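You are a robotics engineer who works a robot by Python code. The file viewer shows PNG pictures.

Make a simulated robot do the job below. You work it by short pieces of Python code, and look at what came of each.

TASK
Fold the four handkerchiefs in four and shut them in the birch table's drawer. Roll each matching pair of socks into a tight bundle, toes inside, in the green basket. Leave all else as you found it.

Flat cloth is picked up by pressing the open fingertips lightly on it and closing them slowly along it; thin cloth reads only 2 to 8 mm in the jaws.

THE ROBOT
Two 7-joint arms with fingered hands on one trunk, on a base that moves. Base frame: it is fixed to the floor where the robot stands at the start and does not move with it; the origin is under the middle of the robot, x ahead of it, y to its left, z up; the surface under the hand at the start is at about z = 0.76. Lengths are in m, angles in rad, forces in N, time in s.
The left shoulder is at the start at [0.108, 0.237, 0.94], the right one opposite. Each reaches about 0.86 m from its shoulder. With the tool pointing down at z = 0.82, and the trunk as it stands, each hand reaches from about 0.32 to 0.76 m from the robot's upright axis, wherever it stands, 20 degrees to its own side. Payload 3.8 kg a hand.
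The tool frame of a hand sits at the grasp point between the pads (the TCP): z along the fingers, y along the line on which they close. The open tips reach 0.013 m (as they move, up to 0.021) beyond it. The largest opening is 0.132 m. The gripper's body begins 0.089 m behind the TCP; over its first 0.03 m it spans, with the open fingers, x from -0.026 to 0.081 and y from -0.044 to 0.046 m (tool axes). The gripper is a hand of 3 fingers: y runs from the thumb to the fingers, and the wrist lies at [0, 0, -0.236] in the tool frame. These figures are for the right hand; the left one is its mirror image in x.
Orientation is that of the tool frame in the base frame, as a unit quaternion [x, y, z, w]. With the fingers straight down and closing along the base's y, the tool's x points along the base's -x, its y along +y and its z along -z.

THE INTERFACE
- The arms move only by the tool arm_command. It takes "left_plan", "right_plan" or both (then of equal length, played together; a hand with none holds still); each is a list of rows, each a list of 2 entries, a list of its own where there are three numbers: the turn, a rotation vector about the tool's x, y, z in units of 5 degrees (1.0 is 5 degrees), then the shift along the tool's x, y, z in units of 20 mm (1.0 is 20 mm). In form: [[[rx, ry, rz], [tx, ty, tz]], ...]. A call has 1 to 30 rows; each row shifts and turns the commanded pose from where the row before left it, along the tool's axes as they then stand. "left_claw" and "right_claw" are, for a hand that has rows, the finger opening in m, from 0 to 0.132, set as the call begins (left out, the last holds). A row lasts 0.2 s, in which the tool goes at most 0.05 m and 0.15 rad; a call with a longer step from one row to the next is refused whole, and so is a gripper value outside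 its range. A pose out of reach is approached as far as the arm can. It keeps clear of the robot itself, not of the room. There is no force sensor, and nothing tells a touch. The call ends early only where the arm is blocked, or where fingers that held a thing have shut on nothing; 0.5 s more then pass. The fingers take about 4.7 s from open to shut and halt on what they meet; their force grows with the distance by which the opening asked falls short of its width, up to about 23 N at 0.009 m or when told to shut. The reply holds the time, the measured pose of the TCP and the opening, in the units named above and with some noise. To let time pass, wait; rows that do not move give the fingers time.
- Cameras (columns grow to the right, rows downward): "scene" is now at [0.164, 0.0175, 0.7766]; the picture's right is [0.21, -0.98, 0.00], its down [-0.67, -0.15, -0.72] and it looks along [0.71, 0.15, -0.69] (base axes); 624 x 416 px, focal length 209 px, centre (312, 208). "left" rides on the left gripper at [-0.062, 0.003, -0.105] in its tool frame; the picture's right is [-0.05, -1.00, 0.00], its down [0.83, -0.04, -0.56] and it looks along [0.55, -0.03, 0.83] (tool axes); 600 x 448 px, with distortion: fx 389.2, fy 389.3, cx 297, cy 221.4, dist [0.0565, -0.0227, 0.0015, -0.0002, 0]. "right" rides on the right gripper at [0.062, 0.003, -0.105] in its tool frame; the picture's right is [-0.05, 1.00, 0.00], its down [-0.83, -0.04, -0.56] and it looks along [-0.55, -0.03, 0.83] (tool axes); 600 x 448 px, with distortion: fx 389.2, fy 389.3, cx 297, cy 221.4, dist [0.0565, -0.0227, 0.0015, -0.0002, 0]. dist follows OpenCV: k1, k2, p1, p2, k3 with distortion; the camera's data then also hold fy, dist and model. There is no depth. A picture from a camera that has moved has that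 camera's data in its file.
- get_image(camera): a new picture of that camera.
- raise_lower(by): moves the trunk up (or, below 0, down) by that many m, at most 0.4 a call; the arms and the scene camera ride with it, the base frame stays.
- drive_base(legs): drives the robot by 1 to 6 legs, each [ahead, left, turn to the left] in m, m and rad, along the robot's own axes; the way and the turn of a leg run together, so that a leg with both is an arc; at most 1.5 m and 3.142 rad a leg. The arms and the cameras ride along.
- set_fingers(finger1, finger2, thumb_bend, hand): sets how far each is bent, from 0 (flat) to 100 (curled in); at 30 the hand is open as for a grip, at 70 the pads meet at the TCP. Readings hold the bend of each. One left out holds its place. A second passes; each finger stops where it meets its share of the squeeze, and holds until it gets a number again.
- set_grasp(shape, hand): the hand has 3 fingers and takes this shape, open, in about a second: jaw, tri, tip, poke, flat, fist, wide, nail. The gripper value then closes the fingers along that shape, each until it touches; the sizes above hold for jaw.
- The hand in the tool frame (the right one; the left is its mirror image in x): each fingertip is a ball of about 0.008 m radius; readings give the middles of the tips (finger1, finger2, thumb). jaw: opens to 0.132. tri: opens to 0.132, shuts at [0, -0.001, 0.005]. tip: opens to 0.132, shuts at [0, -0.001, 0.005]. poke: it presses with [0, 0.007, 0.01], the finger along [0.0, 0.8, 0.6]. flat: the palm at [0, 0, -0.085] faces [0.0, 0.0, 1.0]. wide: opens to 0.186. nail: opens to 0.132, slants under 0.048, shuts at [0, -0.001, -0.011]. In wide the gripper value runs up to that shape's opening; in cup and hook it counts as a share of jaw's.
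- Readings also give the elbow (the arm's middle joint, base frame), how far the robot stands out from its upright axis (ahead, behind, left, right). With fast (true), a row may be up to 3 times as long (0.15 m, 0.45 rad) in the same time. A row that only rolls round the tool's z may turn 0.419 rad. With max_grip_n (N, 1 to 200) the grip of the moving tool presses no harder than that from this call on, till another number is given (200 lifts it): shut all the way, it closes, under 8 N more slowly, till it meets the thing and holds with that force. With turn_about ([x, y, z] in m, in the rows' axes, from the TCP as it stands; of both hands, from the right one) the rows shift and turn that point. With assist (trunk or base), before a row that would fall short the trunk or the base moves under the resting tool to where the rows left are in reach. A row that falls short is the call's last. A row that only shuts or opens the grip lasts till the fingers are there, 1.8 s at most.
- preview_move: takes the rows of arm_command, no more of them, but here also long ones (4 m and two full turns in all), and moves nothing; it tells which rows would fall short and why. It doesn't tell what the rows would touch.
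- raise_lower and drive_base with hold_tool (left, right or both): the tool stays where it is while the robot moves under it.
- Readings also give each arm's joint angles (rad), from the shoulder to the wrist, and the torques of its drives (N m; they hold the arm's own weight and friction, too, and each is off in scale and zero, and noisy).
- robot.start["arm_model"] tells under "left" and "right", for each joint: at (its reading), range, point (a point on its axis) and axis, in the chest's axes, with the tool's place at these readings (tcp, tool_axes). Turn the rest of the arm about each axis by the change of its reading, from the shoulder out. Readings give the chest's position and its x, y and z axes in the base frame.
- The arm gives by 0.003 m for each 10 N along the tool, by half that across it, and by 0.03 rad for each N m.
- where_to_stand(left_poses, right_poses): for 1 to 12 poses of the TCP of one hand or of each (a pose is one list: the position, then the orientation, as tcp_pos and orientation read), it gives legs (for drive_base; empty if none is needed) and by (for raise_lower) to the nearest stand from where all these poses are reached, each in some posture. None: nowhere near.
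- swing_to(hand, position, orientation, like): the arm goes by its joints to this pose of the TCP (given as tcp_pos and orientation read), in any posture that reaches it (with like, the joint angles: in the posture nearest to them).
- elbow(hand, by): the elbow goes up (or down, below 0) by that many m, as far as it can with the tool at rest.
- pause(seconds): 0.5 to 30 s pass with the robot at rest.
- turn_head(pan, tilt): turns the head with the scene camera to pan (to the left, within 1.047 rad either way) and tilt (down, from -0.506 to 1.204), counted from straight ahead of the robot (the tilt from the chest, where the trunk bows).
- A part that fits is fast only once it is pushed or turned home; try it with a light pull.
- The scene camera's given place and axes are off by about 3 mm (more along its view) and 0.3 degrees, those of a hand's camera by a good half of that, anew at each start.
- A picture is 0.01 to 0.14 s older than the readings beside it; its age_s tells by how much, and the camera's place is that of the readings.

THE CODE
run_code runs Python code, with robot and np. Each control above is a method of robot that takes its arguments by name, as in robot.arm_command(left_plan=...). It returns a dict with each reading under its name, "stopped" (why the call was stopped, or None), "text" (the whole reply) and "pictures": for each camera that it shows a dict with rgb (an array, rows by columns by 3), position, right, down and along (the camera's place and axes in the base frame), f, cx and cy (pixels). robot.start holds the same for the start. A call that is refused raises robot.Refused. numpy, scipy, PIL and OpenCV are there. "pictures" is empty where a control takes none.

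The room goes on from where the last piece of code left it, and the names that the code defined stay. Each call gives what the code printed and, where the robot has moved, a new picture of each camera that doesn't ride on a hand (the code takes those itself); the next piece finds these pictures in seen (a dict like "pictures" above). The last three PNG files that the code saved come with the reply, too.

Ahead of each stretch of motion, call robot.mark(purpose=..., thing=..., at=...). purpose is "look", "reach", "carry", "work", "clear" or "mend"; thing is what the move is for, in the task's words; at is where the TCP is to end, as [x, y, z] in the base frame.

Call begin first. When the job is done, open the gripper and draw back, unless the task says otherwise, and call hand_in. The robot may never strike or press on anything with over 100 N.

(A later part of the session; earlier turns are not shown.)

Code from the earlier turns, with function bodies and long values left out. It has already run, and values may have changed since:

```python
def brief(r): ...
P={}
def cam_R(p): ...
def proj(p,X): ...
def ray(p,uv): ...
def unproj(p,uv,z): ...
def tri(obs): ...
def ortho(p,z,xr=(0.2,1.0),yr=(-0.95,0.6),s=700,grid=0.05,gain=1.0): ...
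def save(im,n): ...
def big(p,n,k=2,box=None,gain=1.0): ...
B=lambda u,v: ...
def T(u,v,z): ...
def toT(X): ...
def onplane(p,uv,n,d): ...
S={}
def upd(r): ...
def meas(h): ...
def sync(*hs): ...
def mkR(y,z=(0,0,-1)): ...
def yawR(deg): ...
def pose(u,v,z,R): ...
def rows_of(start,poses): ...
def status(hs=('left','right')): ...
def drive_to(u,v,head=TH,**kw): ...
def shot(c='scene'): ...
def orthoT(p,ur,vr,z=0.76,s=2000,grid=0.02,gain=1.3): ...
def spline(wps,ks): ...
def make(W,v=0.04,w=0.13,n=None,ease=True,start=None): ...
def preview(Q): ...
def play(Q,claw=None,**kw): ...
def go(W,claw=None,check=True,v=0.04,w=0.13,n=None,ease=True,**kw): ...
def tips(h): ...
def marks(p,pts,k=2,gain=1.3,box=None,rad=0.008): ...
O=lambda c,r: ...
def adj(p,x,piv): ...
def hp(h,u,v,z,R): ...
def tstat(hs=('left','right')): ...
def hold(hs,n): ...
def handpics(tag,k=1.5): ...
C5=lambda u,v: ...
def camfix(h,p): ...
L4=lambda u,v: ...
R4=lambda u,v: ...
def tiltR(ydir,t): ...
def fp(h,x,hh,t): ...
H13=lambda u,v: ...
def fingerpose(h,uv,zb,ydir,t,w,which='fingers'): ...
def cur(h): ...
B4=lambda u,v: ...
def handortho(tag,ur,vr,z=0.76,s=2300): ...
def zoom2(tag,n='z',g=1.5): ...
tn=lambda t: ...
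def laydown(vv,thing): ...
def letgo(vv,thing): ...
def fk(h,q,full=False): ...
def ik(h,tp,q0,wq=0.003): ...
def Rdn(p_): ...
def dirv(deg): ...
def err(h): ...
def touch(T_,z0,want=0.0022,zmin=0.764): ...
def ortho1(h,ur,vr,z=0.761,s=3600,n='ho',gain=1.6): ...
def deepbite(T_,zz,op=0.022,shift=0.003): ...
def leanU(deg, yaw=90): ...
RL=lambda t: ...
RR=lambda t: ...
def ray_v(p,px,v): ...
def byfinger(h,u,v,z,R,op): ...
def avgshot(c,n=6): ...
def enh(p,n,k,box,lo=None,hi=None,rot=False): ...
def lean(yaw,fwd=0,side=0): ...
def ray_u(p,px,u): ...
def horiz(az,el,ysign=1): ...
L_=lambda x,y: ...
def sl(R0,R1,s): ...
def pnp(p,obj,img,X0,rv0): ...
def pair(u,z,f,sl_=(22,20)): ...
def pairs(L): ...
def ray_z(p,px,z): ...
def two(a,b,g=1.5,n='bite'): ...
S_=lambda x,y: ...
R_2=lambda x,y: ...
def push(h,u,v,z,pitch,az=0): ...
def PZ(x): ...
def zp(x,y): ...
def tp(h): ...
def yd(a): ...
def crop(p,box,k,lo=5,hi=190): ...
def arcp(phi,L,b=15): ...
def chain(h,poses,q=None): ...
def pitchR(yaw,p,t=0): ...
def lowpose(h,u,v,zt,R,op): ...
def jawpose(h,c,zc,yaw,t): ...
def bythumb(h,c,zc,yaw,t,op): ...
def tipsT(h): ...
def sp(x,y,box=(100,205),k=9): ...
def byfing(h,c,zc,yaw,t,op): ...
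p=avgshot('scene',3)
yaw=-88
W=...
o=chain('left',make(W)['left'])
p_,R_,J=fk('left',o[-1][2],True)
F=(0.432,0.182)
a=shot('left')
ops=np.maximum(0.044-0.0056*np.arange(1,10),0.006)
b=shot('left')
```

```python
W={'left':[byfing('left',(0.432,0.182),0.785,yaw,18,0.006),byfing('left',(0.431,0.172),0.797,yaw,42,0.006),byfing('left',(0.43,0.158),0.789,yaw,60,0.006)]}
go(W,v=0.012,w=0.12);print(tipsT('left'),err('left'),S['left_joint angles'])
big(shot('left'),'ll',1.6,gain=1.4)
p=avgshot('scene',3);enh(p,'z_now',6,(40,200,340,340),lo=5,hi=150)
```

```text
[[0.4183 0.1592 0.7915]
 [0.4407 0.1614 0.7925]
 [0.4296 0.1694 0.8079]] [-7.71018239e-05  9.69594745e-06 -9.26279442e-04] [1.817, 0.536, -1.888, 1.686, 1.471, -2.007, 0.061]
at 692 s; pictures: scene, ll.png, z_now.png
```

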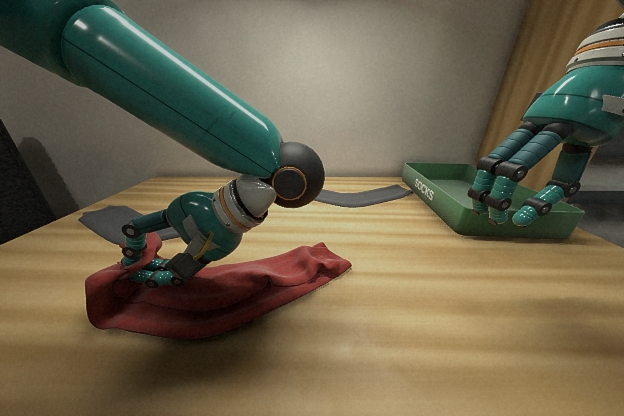

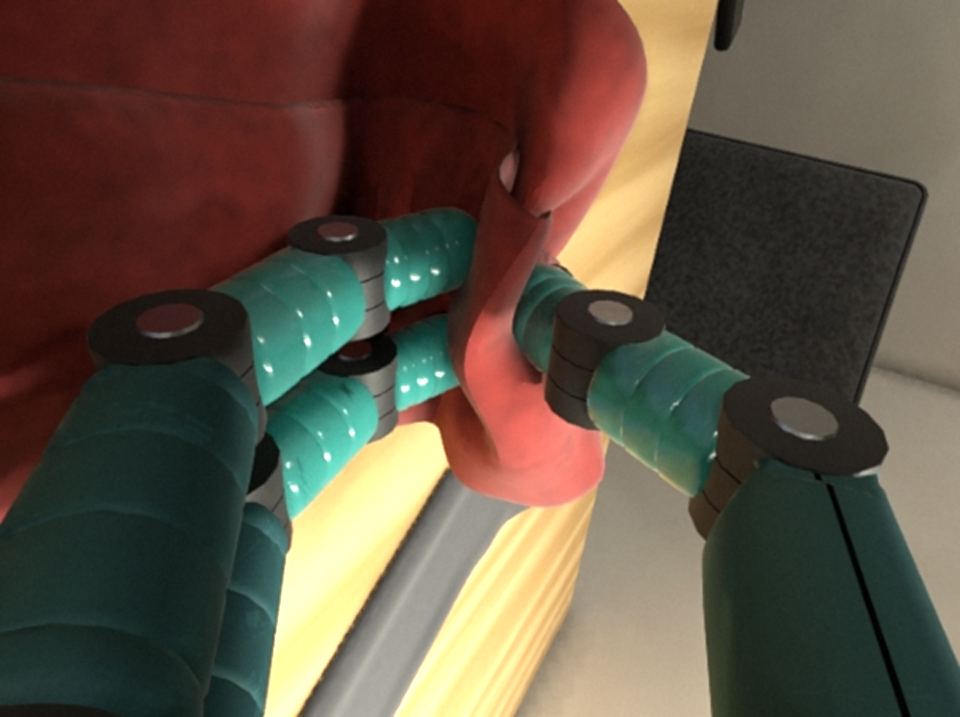

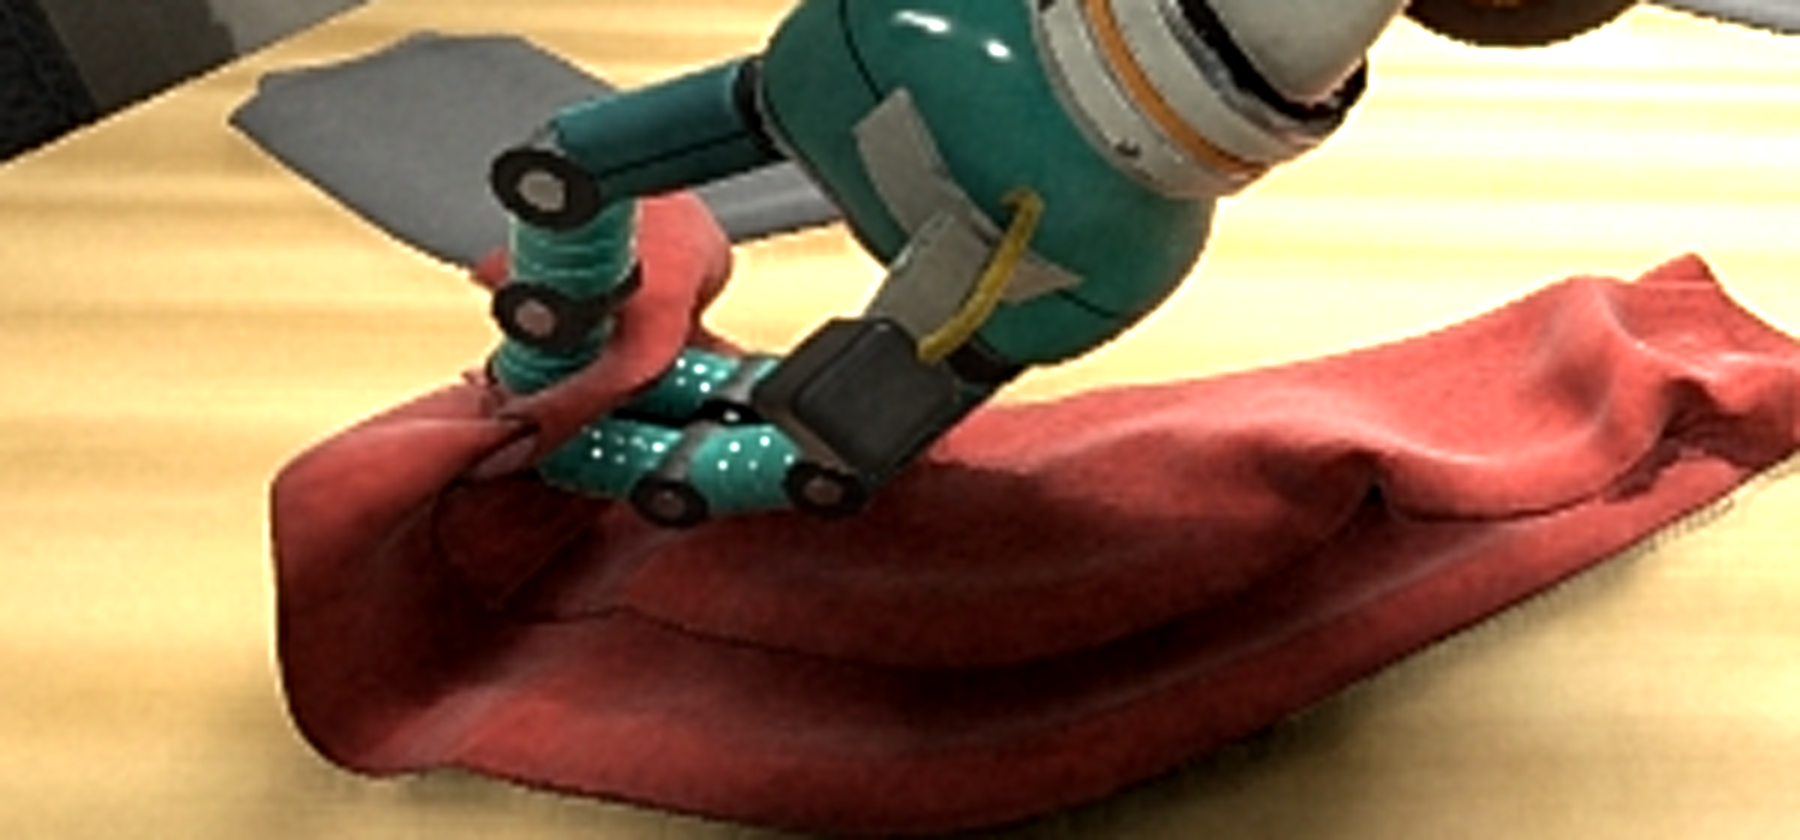

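```python
t0=tipsT('left')[2];print(t0)
# thumb path (v,z), tilt, opening
rows=[(0.164,0.805,60,0.004),(0.158,0.802,60,0.004)]
play({'left':[bythumb('left',(0.4296,v),z,yaw,t,o) for v,z,t,o in rows]})
rows=[(0.157,0.802,53,0.006),(0.156,0.802,45,0.012),(0.155,0.801,37,0.017),(0.154,0.798,29,0.023),(0.153,0.794,21,0.028),(0.152,0.789,13,0.034),(0.151,0.784,5,0.036),(0.150,0.780,-3,0.036),(0.150,0.778,-10,0.036)]
play({'left':[bythumb('left',(0.4296,v),z,yaw,t,o) for v,z,t,o in rows]},{'left':0.036});print(tipsT('left'),err('left'))
big(shot('left'),'ll',1.6,gain=1.4)
p=avgshot('scene',3);enh(p,'z_now',6,(40,200,340,340),lo=5,hi=150)
```

```text
[0.4296 0.1694 0.8079]
[[0.4187 0.1018 0.7846]
 [0.4431 0.1017 0.7844]
 [0.4291 0.1472 0.7779]] [-0.00033319  0.00043581 -0.00072773]
at 698 s; pictures: scene, ll.png, z_now.png
```

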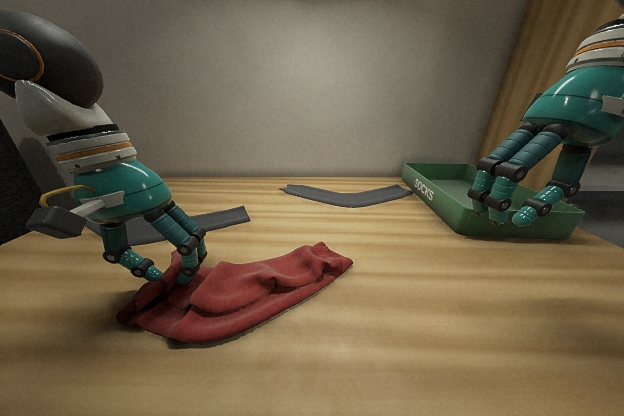

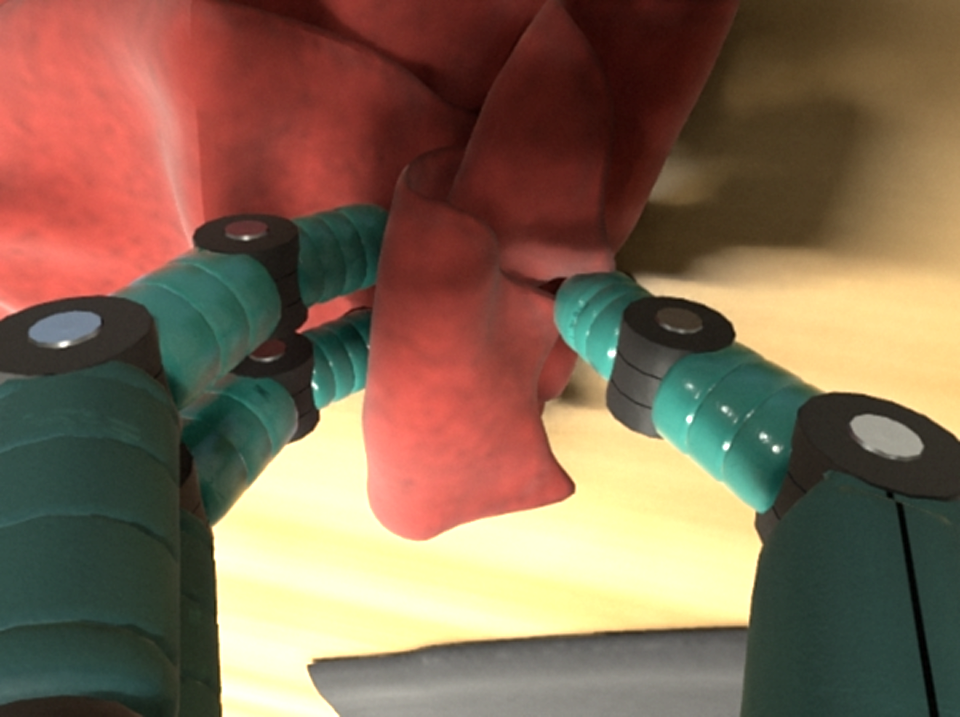

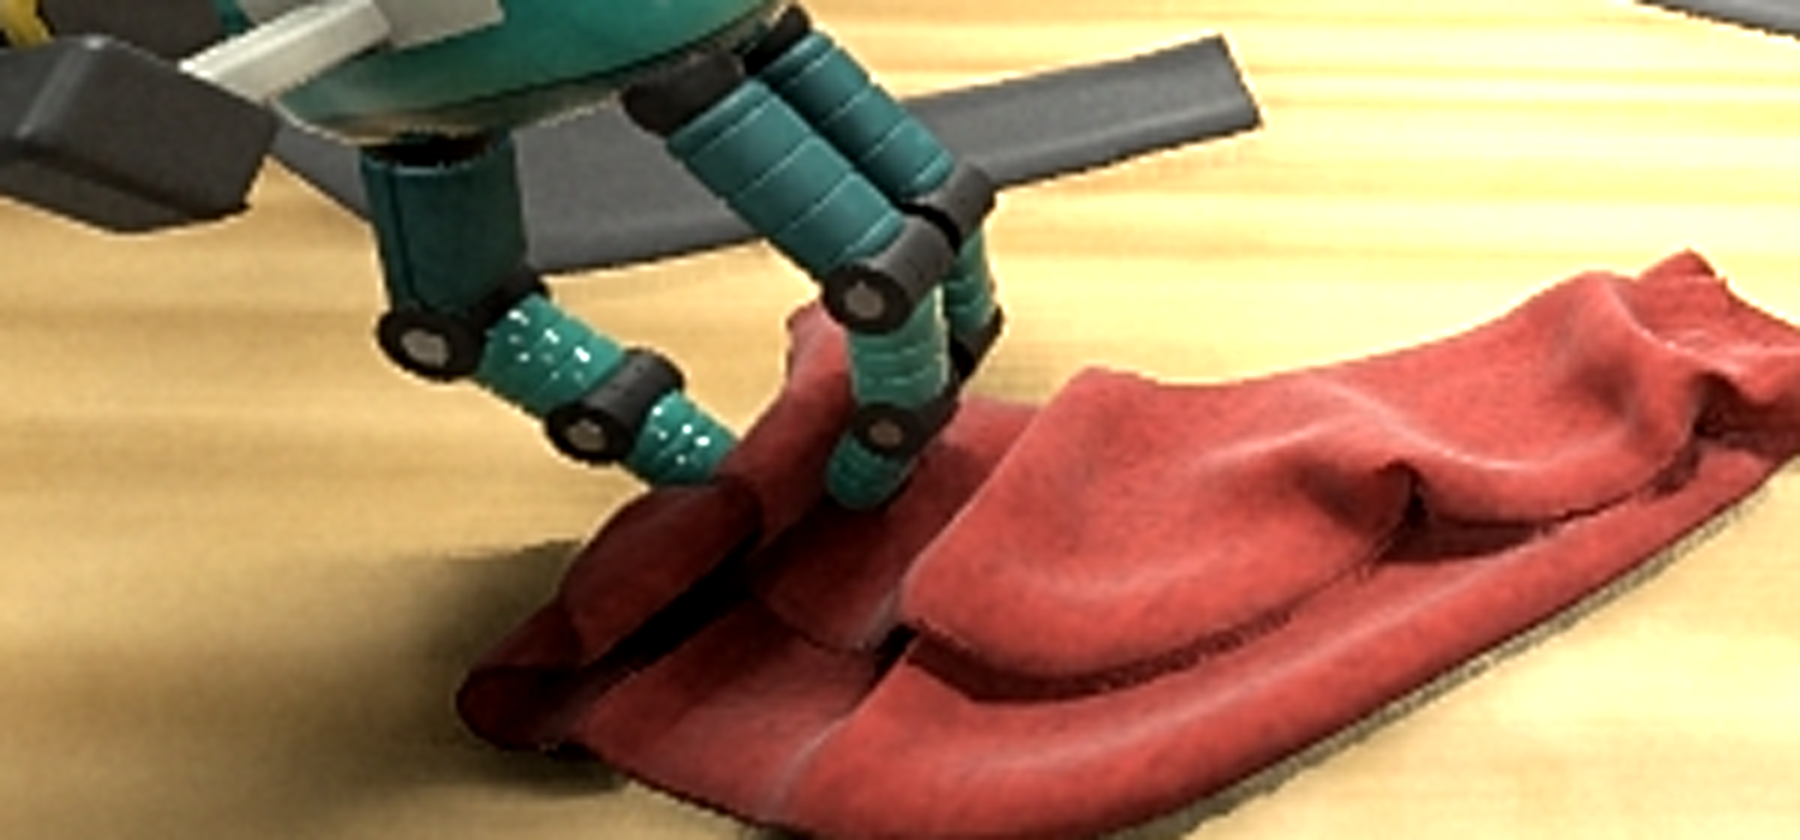

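```python
rows=[(0.150,0.774,-13,0.041),(0.150,0.773,-17,0.047),(0.150,0.773,-21,0.052),(0.151,0.776,-24,0.055),(0.156,0.786,-24,0.055),(0.163,0.798,-22,0.055),(0.170,0.802,-20,0.055)]
play({'left':[bythumb('left',(0.4296,v),z,yaw,t,o) for v,z,t,o in rows]},{'left':0.055});print(tipsT('left'),err('left'))
P['a']=avgshot('left',2);big(P['a'],'ll',1.6,gain=1.4)
p=avgshot('scene',3);enh(p,'z_now',6,(40,200,340,360),lo=5,hi=150)
ortho1('left',(0.32,0.52),(0.02,0.24),z=0.775,s=4500,n='ho',gain=1.5);
```

```text
[[0.4195 0.1019 0.8256]
 [0.4442 0.1022 0.8254]
 [0.4296 0.1707 0.8017]] [ 4.87195997e-05  1.42033574e-04 -4.42505715e-04]
at 700 s; pictures: scene, ll.png, z_now.png, ho.png
```

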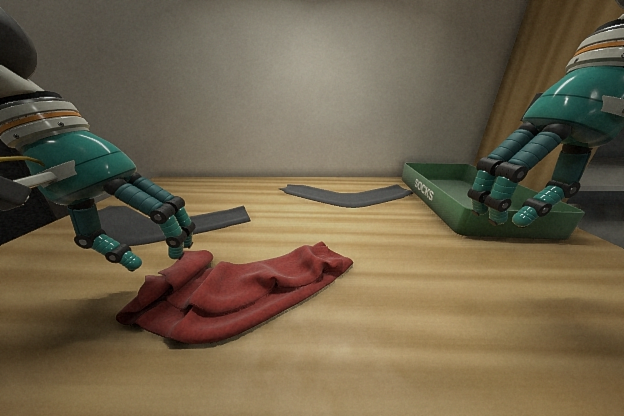

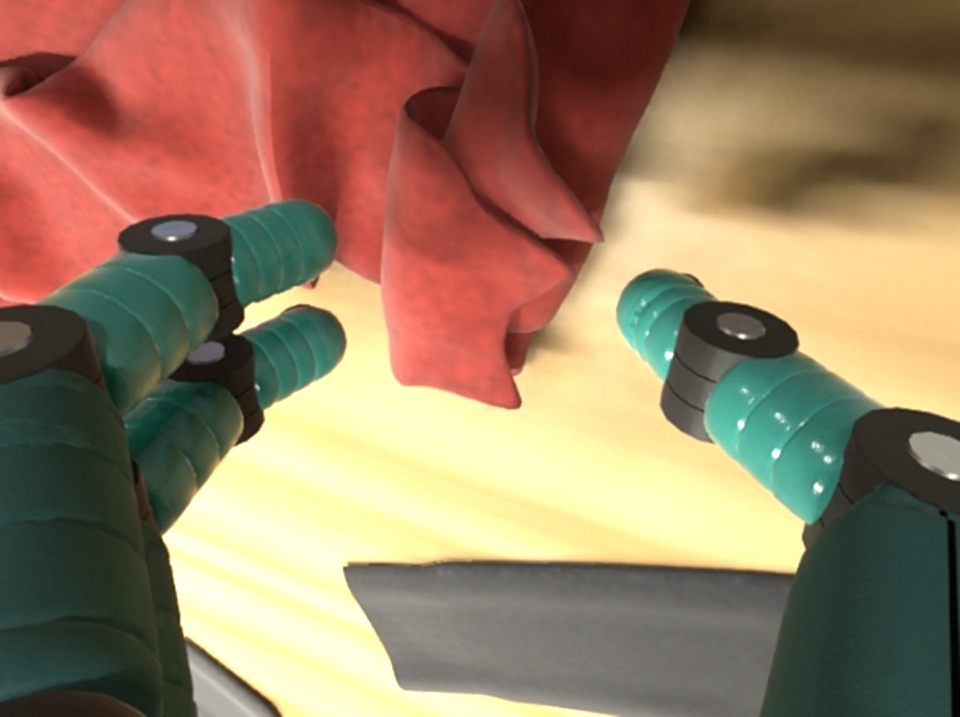

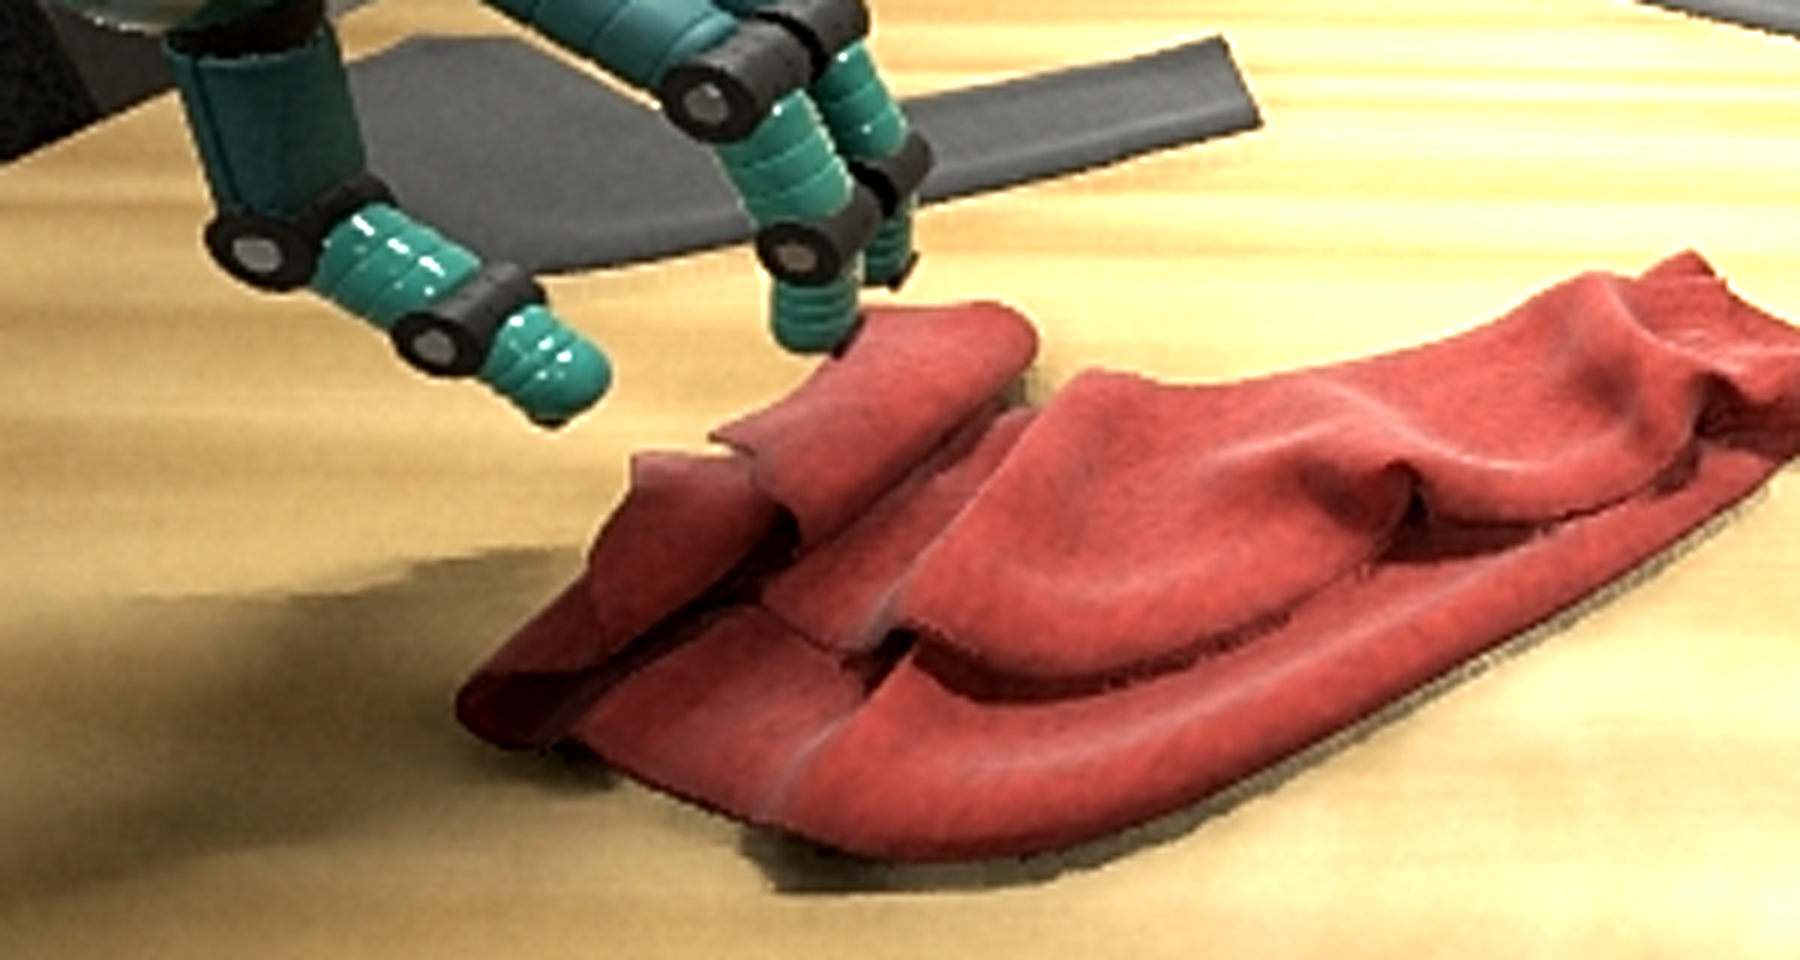

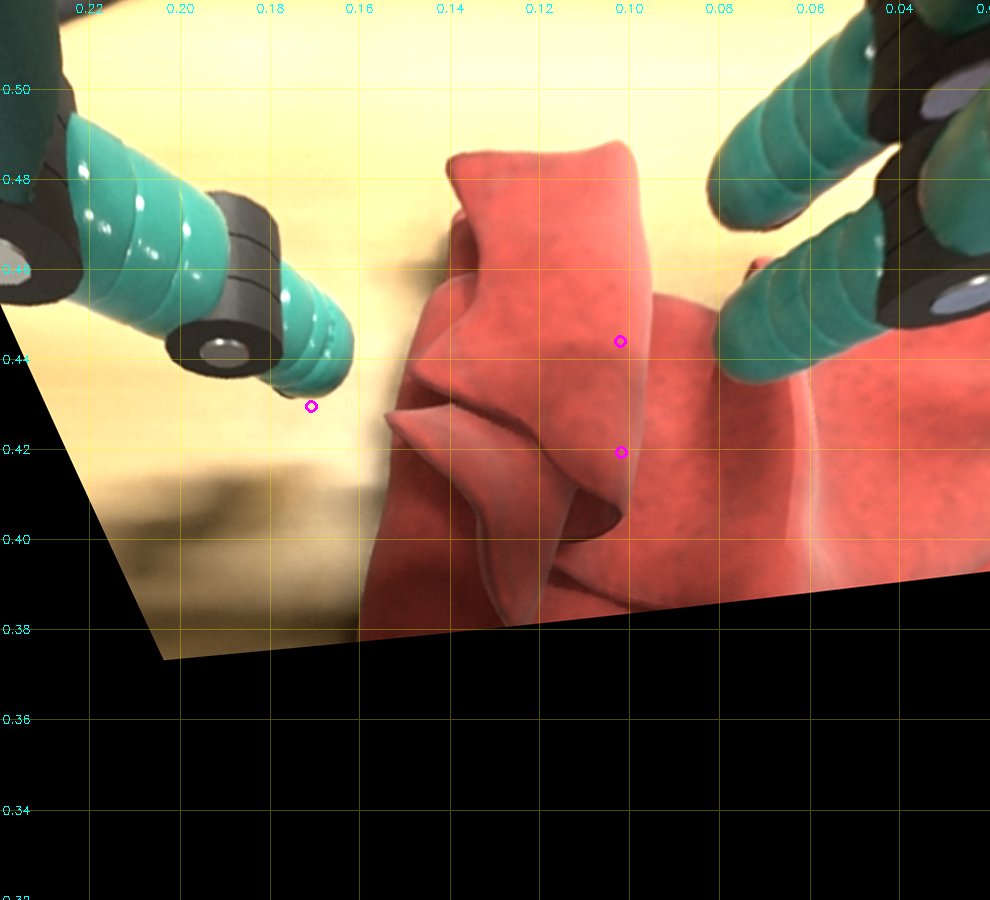

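```python
def two_tips(h,c0,yaw,A,B):
    """A thumb (s,z), B fingers (s,z); s along the rolling direction from c0"""
    e=np.array(yd(yaw));t=np.degrees(np.arctan2(A[1]-B[1],B[0]-A[0]))
    return jawpose(h,np.array(c0)+e*(A[0]+B[0])/2,(A[1]+B[1])/2,yaw,t)
def gap(A,B): return np.hypot(B[0]-A[0],B[1]-A[1])-0.017
yaw=-80;c0=(0.419,0.152)
A0,B0=(-0.022,0.7675),(0.029,0.7795)
print(gap(A0,B0))
W={'left':[two_tips('left',c0,yaw,(-0.024,0.792),(0.029,0.812)),two_tips('left',c0,yaw,A0,B0)]}
go(W,claw={'left':round(gap(A0,B0),3)},n=6);print(tipsT('left'),err('left'));a=shot('left')
rows=[((-0.017,0.7675),B0),((-0.011,0.7675),B0),((-0.005,0.7675),(0.029,0.780)),((0.001,0.7677),(0.029,0.781)),((0.006,0.768),(0.028,0.783)),((0.009,0.7685),(0.027,0.785)),((0.0095,0.769),(0.026,0.786))]
play({'left':[two_tips('left',c0,yaw,*r) for r in rows]+[two_tips('left',c0,yaw,*rows[-1])]},{'left':0.002});print(tipsT('left'),err('left'))
two(a,shot('left'),1.5)
p=avgshot('scene',3);enh(p,'z_now',6,(40,200,340,360),lo=5,hi=150)
```

```text
0.03539274758971895
[[0.4121 0.1218 0.7805]
 [0.436  0.1266 0.7812]
 [0.4155 0.1725 0.7699]] [-0.00033563  0.0007051   0.0021051 ]
Traceback (most recent call last):
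  File "code226", line 12, in <module>
    play({'left':[two_tips('left',c0,yaw,*r) for r in rows]+[two_tips('left',c0,yaw,*rows[-1])]},{'left':0.002});print(tipsT('left'),err('left'))
    ~~~~^^^^^^^^^^^^^^^^^^^^^^^^^^^^^^^^^^^^^^^^^^^^^^^^^^^^^^^^^^^^^^^^^^^^^^^^^^^^^^^^^^^^^^^^^^^^^^^^^^^^^^^^
  File "code9", line 32, in play
    r=upd(robot.arm_command(**a,**kw))
          ~~~~~~~~~~~~~~~~~^^^^^^^^^^
Refused: row 5 steps farther than a row can; nothing moved
at 701 s; pictures: scene
```

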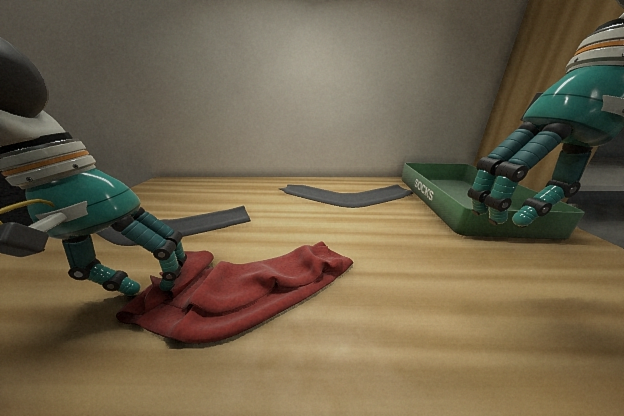

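```python
rows=[((-0.017,0.769),(0.029,0.7805)),((-0.011,0.769),(0.029,0.781)),((-0.005,0.769),(0.029,0.782)),((0.0005,0.769),(0.029,0.783)),((0.005,0.769),(0.028,0.784)),((0.008,0.7695),(0.027,0.7855)),((0.0095,0.770),(0.026,0.787))]
print([round(np.degrees(np.arctan2(B[1]-A_[1],B[0]-A_[0]))) for A_,B in rows])
play({'left':[two_tips('left',c0,yaw,*r) for r in rows]+[two_tips('left',c0,yaw,*rows[-1])]},{'left':0.002});print(tipsT('left'),err('left'))
two(a,shot('left'),1.5)
p=avgshot('scene',3);enh(p,'z_now',6,(40,200,340,360),lo=5,hi=150)
```

```text
[14, 17, 21, 26, 33, 40, 46]
[[0.4115 0.1252 0.7821]
 [0.4359 0.1302 0.7815]
 [0.4208 0.1419 0.7685]] [ 9.19753059e-05  4.84861650e-04 -1.92929543e-04]
at 704 s; pictures: scene, bite.png, z_now.png
```

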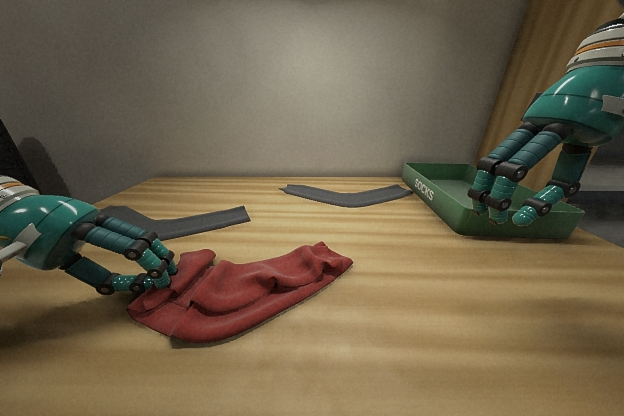

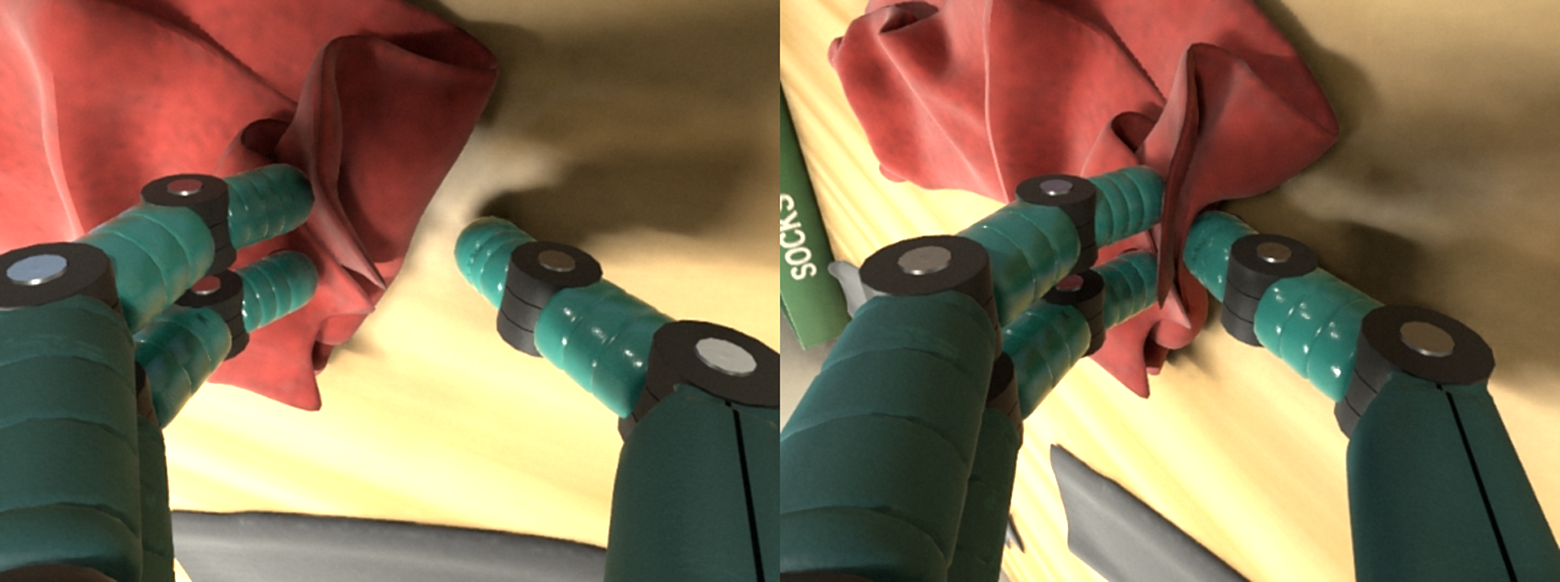

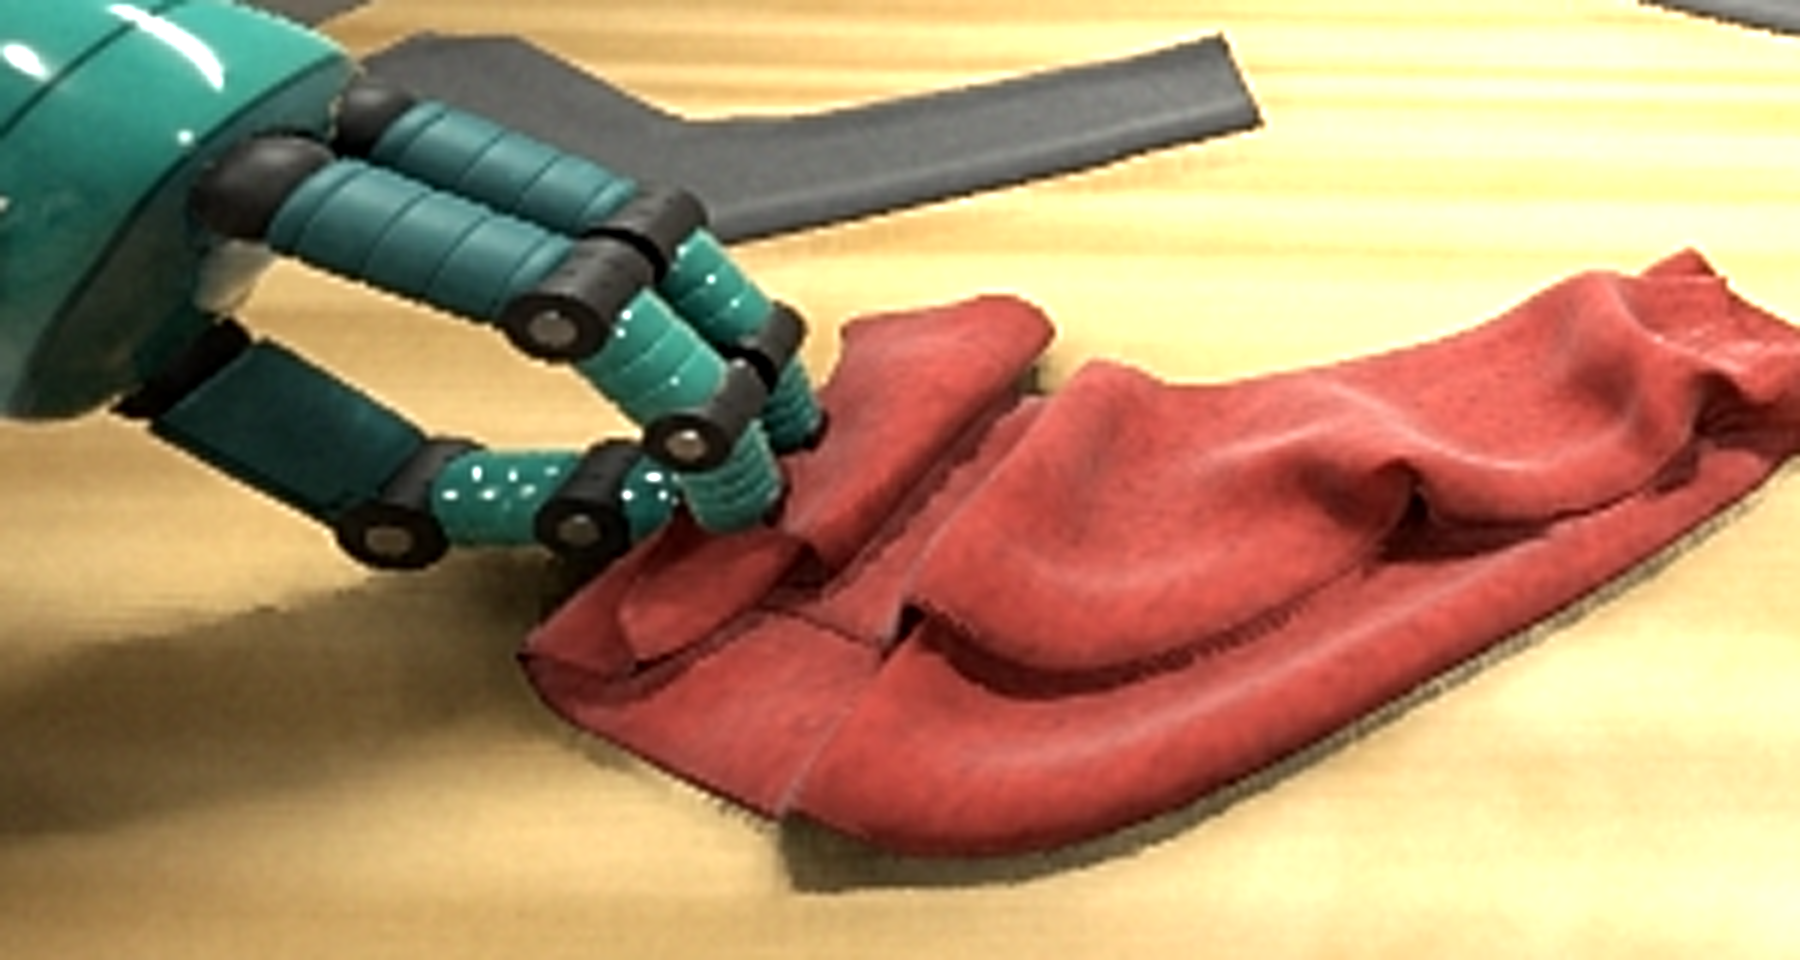

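```python
e=np.array(yd(yaw));F=np.array([0.4237,0.1277])
W={'left':[byfing('left',F-0.010*e,0.785,yaw,-20,0.004),byfing('left',F-0.026*e,0.788,yaw,15,0.004),byfing('left',F-0.036*e,0.791,yaw,42,0.004),byfing('left',F-0.036*e,0.791,yaw,60,0.004)]}
go(W,v=0.012,w=0.13);print(tipsT('left'),err('left'))
big(shot('left'),'ll',1.6,gain=1.4)
p=avgshot('scene',3);enh(p,'z_now',6,(40,200,340,360),lo=5,hi=150)
```

```text
[[0.4054 0.1626 0.7934]
 [0.4287 0.1679 0.7953]
 [0.4163 0.175  0.8072]] [ 8.93198021e-05  1.85651273e-04 -1.16025404e-03]
at 709 s; pictures: scene, ll.png, z_now.png
```

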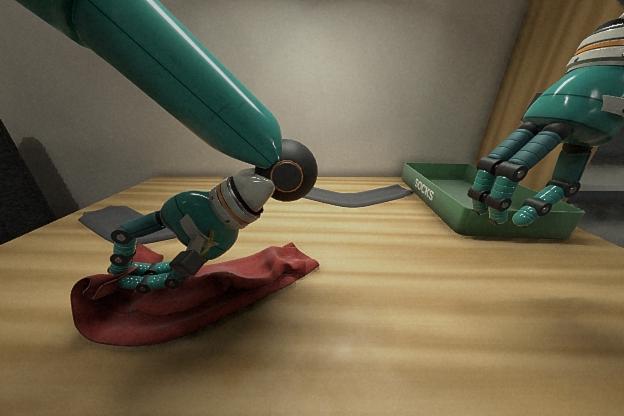

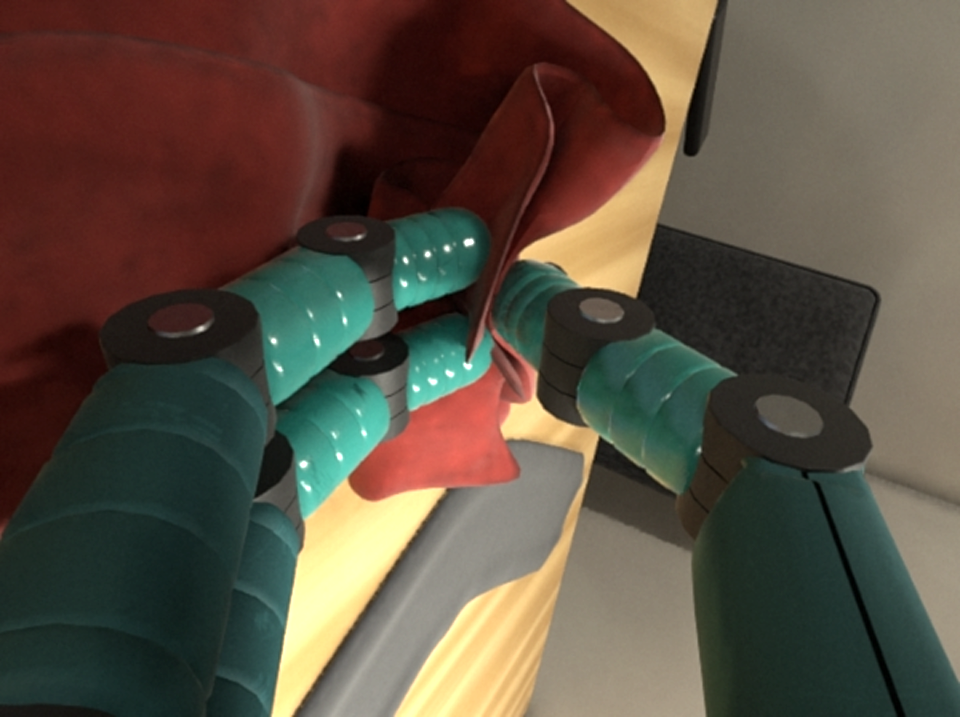

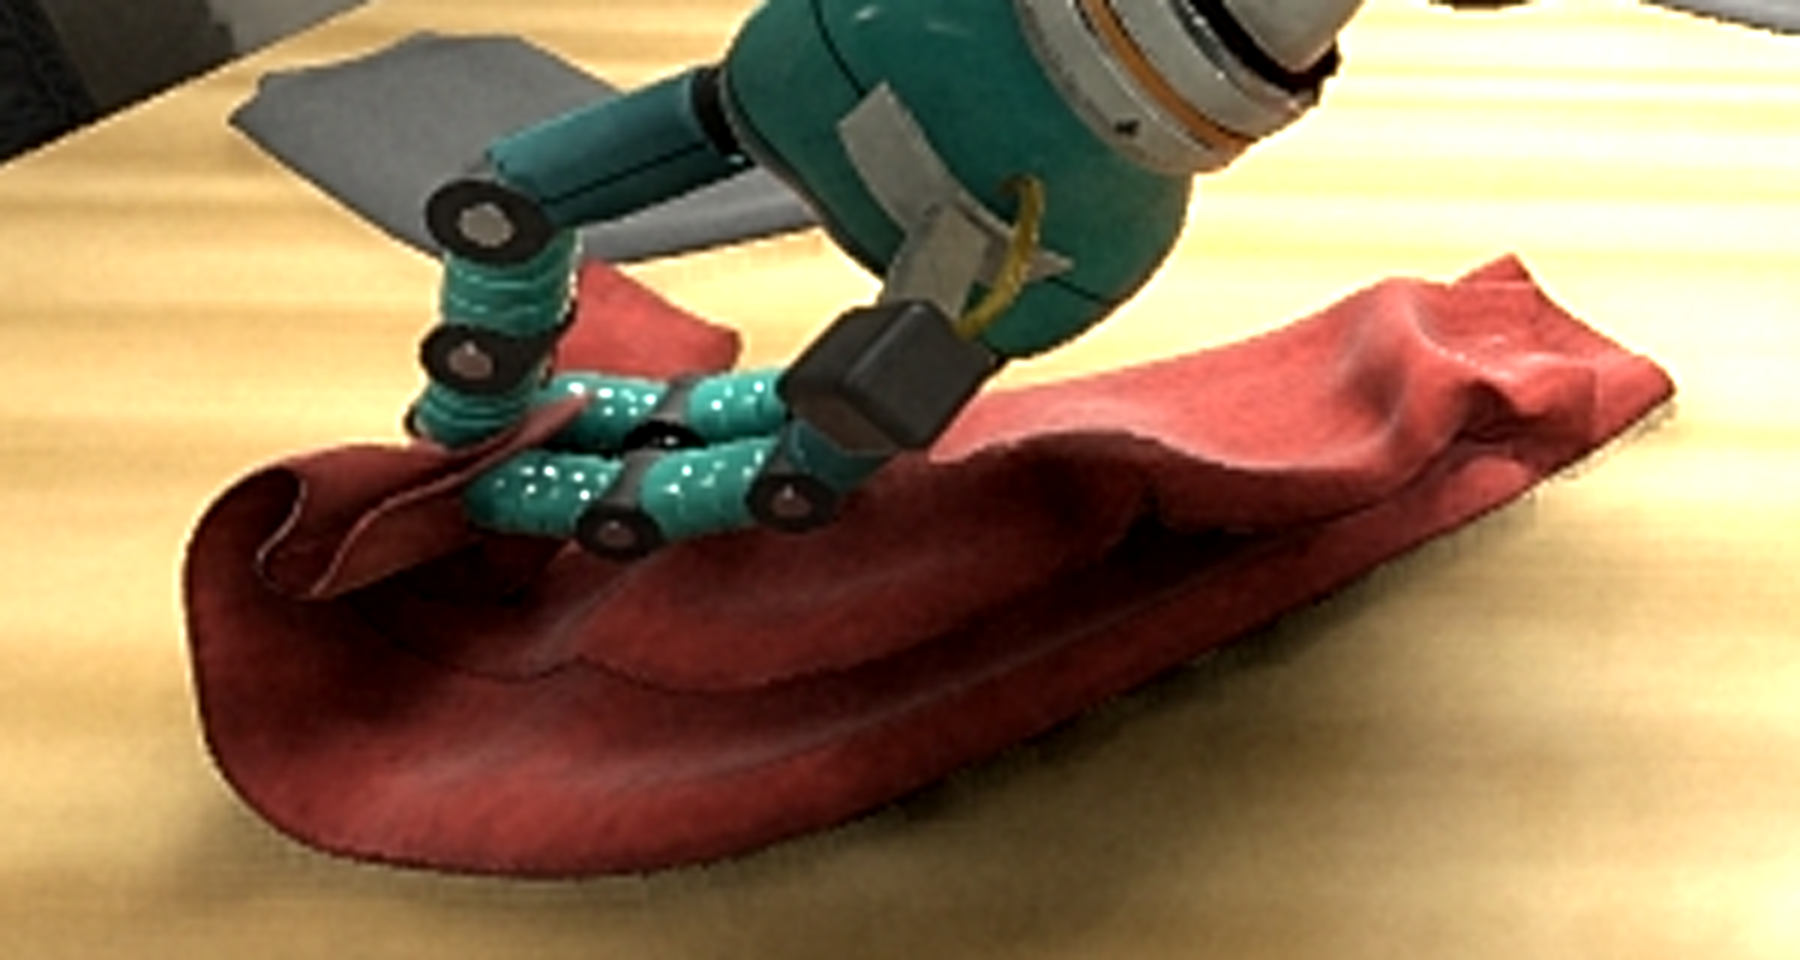

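```python
def lay(h,yaw,adv=0.018,zf=0.789,zp=0.781,op=0.028,t0=60):
    e=np.array(yd(yaw));T0=tipsT(h)[2];th=T0[:2]
    play({h:[bythumb(h,th+e*adv*s,T0[2]-0.001*s,yaw,t0,0.002) for s in(0.3,0.7,1)]})
    ts=np.arange(t0-7.5,-12,-7.8);rows=[]
    for i,t in enumerate(ts):
        o=min(op,0.003+0.0056*i);z=max(zp,min(T0[2]+0.001,zf+(o+0.017)*np.sin(np.radians(t))))
        rows.append(bythumb(h,th+e*(adv+0.0005*i),z,yaw,t,o))
    rows.append(bythumb(h,th+e*(adv+0.0005*i),zp,yaw,ts[-1]-3,op))
    play({h:rows},{h:op});print('laid',tipsT(h).tolist(),(err(h)*1000).round(1))
def look(h='left',box=(40,200,340,360),ur=(0.32,0.52),vr=(0.02,0.24),z=0.778):
    P['a']=avgshot(h,2);big(P['a'],'ll',1.5,gain=1.4)
    P['b']=avgshot('scene',3);enh(P['b'],'z_now',5,box,lo=5,hi=150)
    if ur: ortho1(h,ur,vr,z=z,s=4000,n='ho',gain=1.5)
lay('left',yaw,zp=0.780);a=shot('left');big(a,'pre',1.2,gain=1.4)
th=tipsT('left')[2][:2]
go({'left':[bythumb('left',th-0.006*e,0.80,yaw,-14,0.04),bythumb('left',th-0.035*e+[0.006,0],0.805,yaw,-16,0.04)]},claw={'left':0.04},n=4)
look();print(tipsT('left'))
```

```text
laid [[0.4152, 0.1091, 0.789], [0.4396, 0.1129, 0.7885], [0.4202, 0.1532, 0.7796]] [-0.5  0.4 -0. ]
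[[0.4172 0.1318 0.8186]
 [0.4408 0.136  0.8187]
 [0.4192 0.1876 0.804 ]]
at 716 s; pictures: scene, ll.png, z_now.png, ho.png
```

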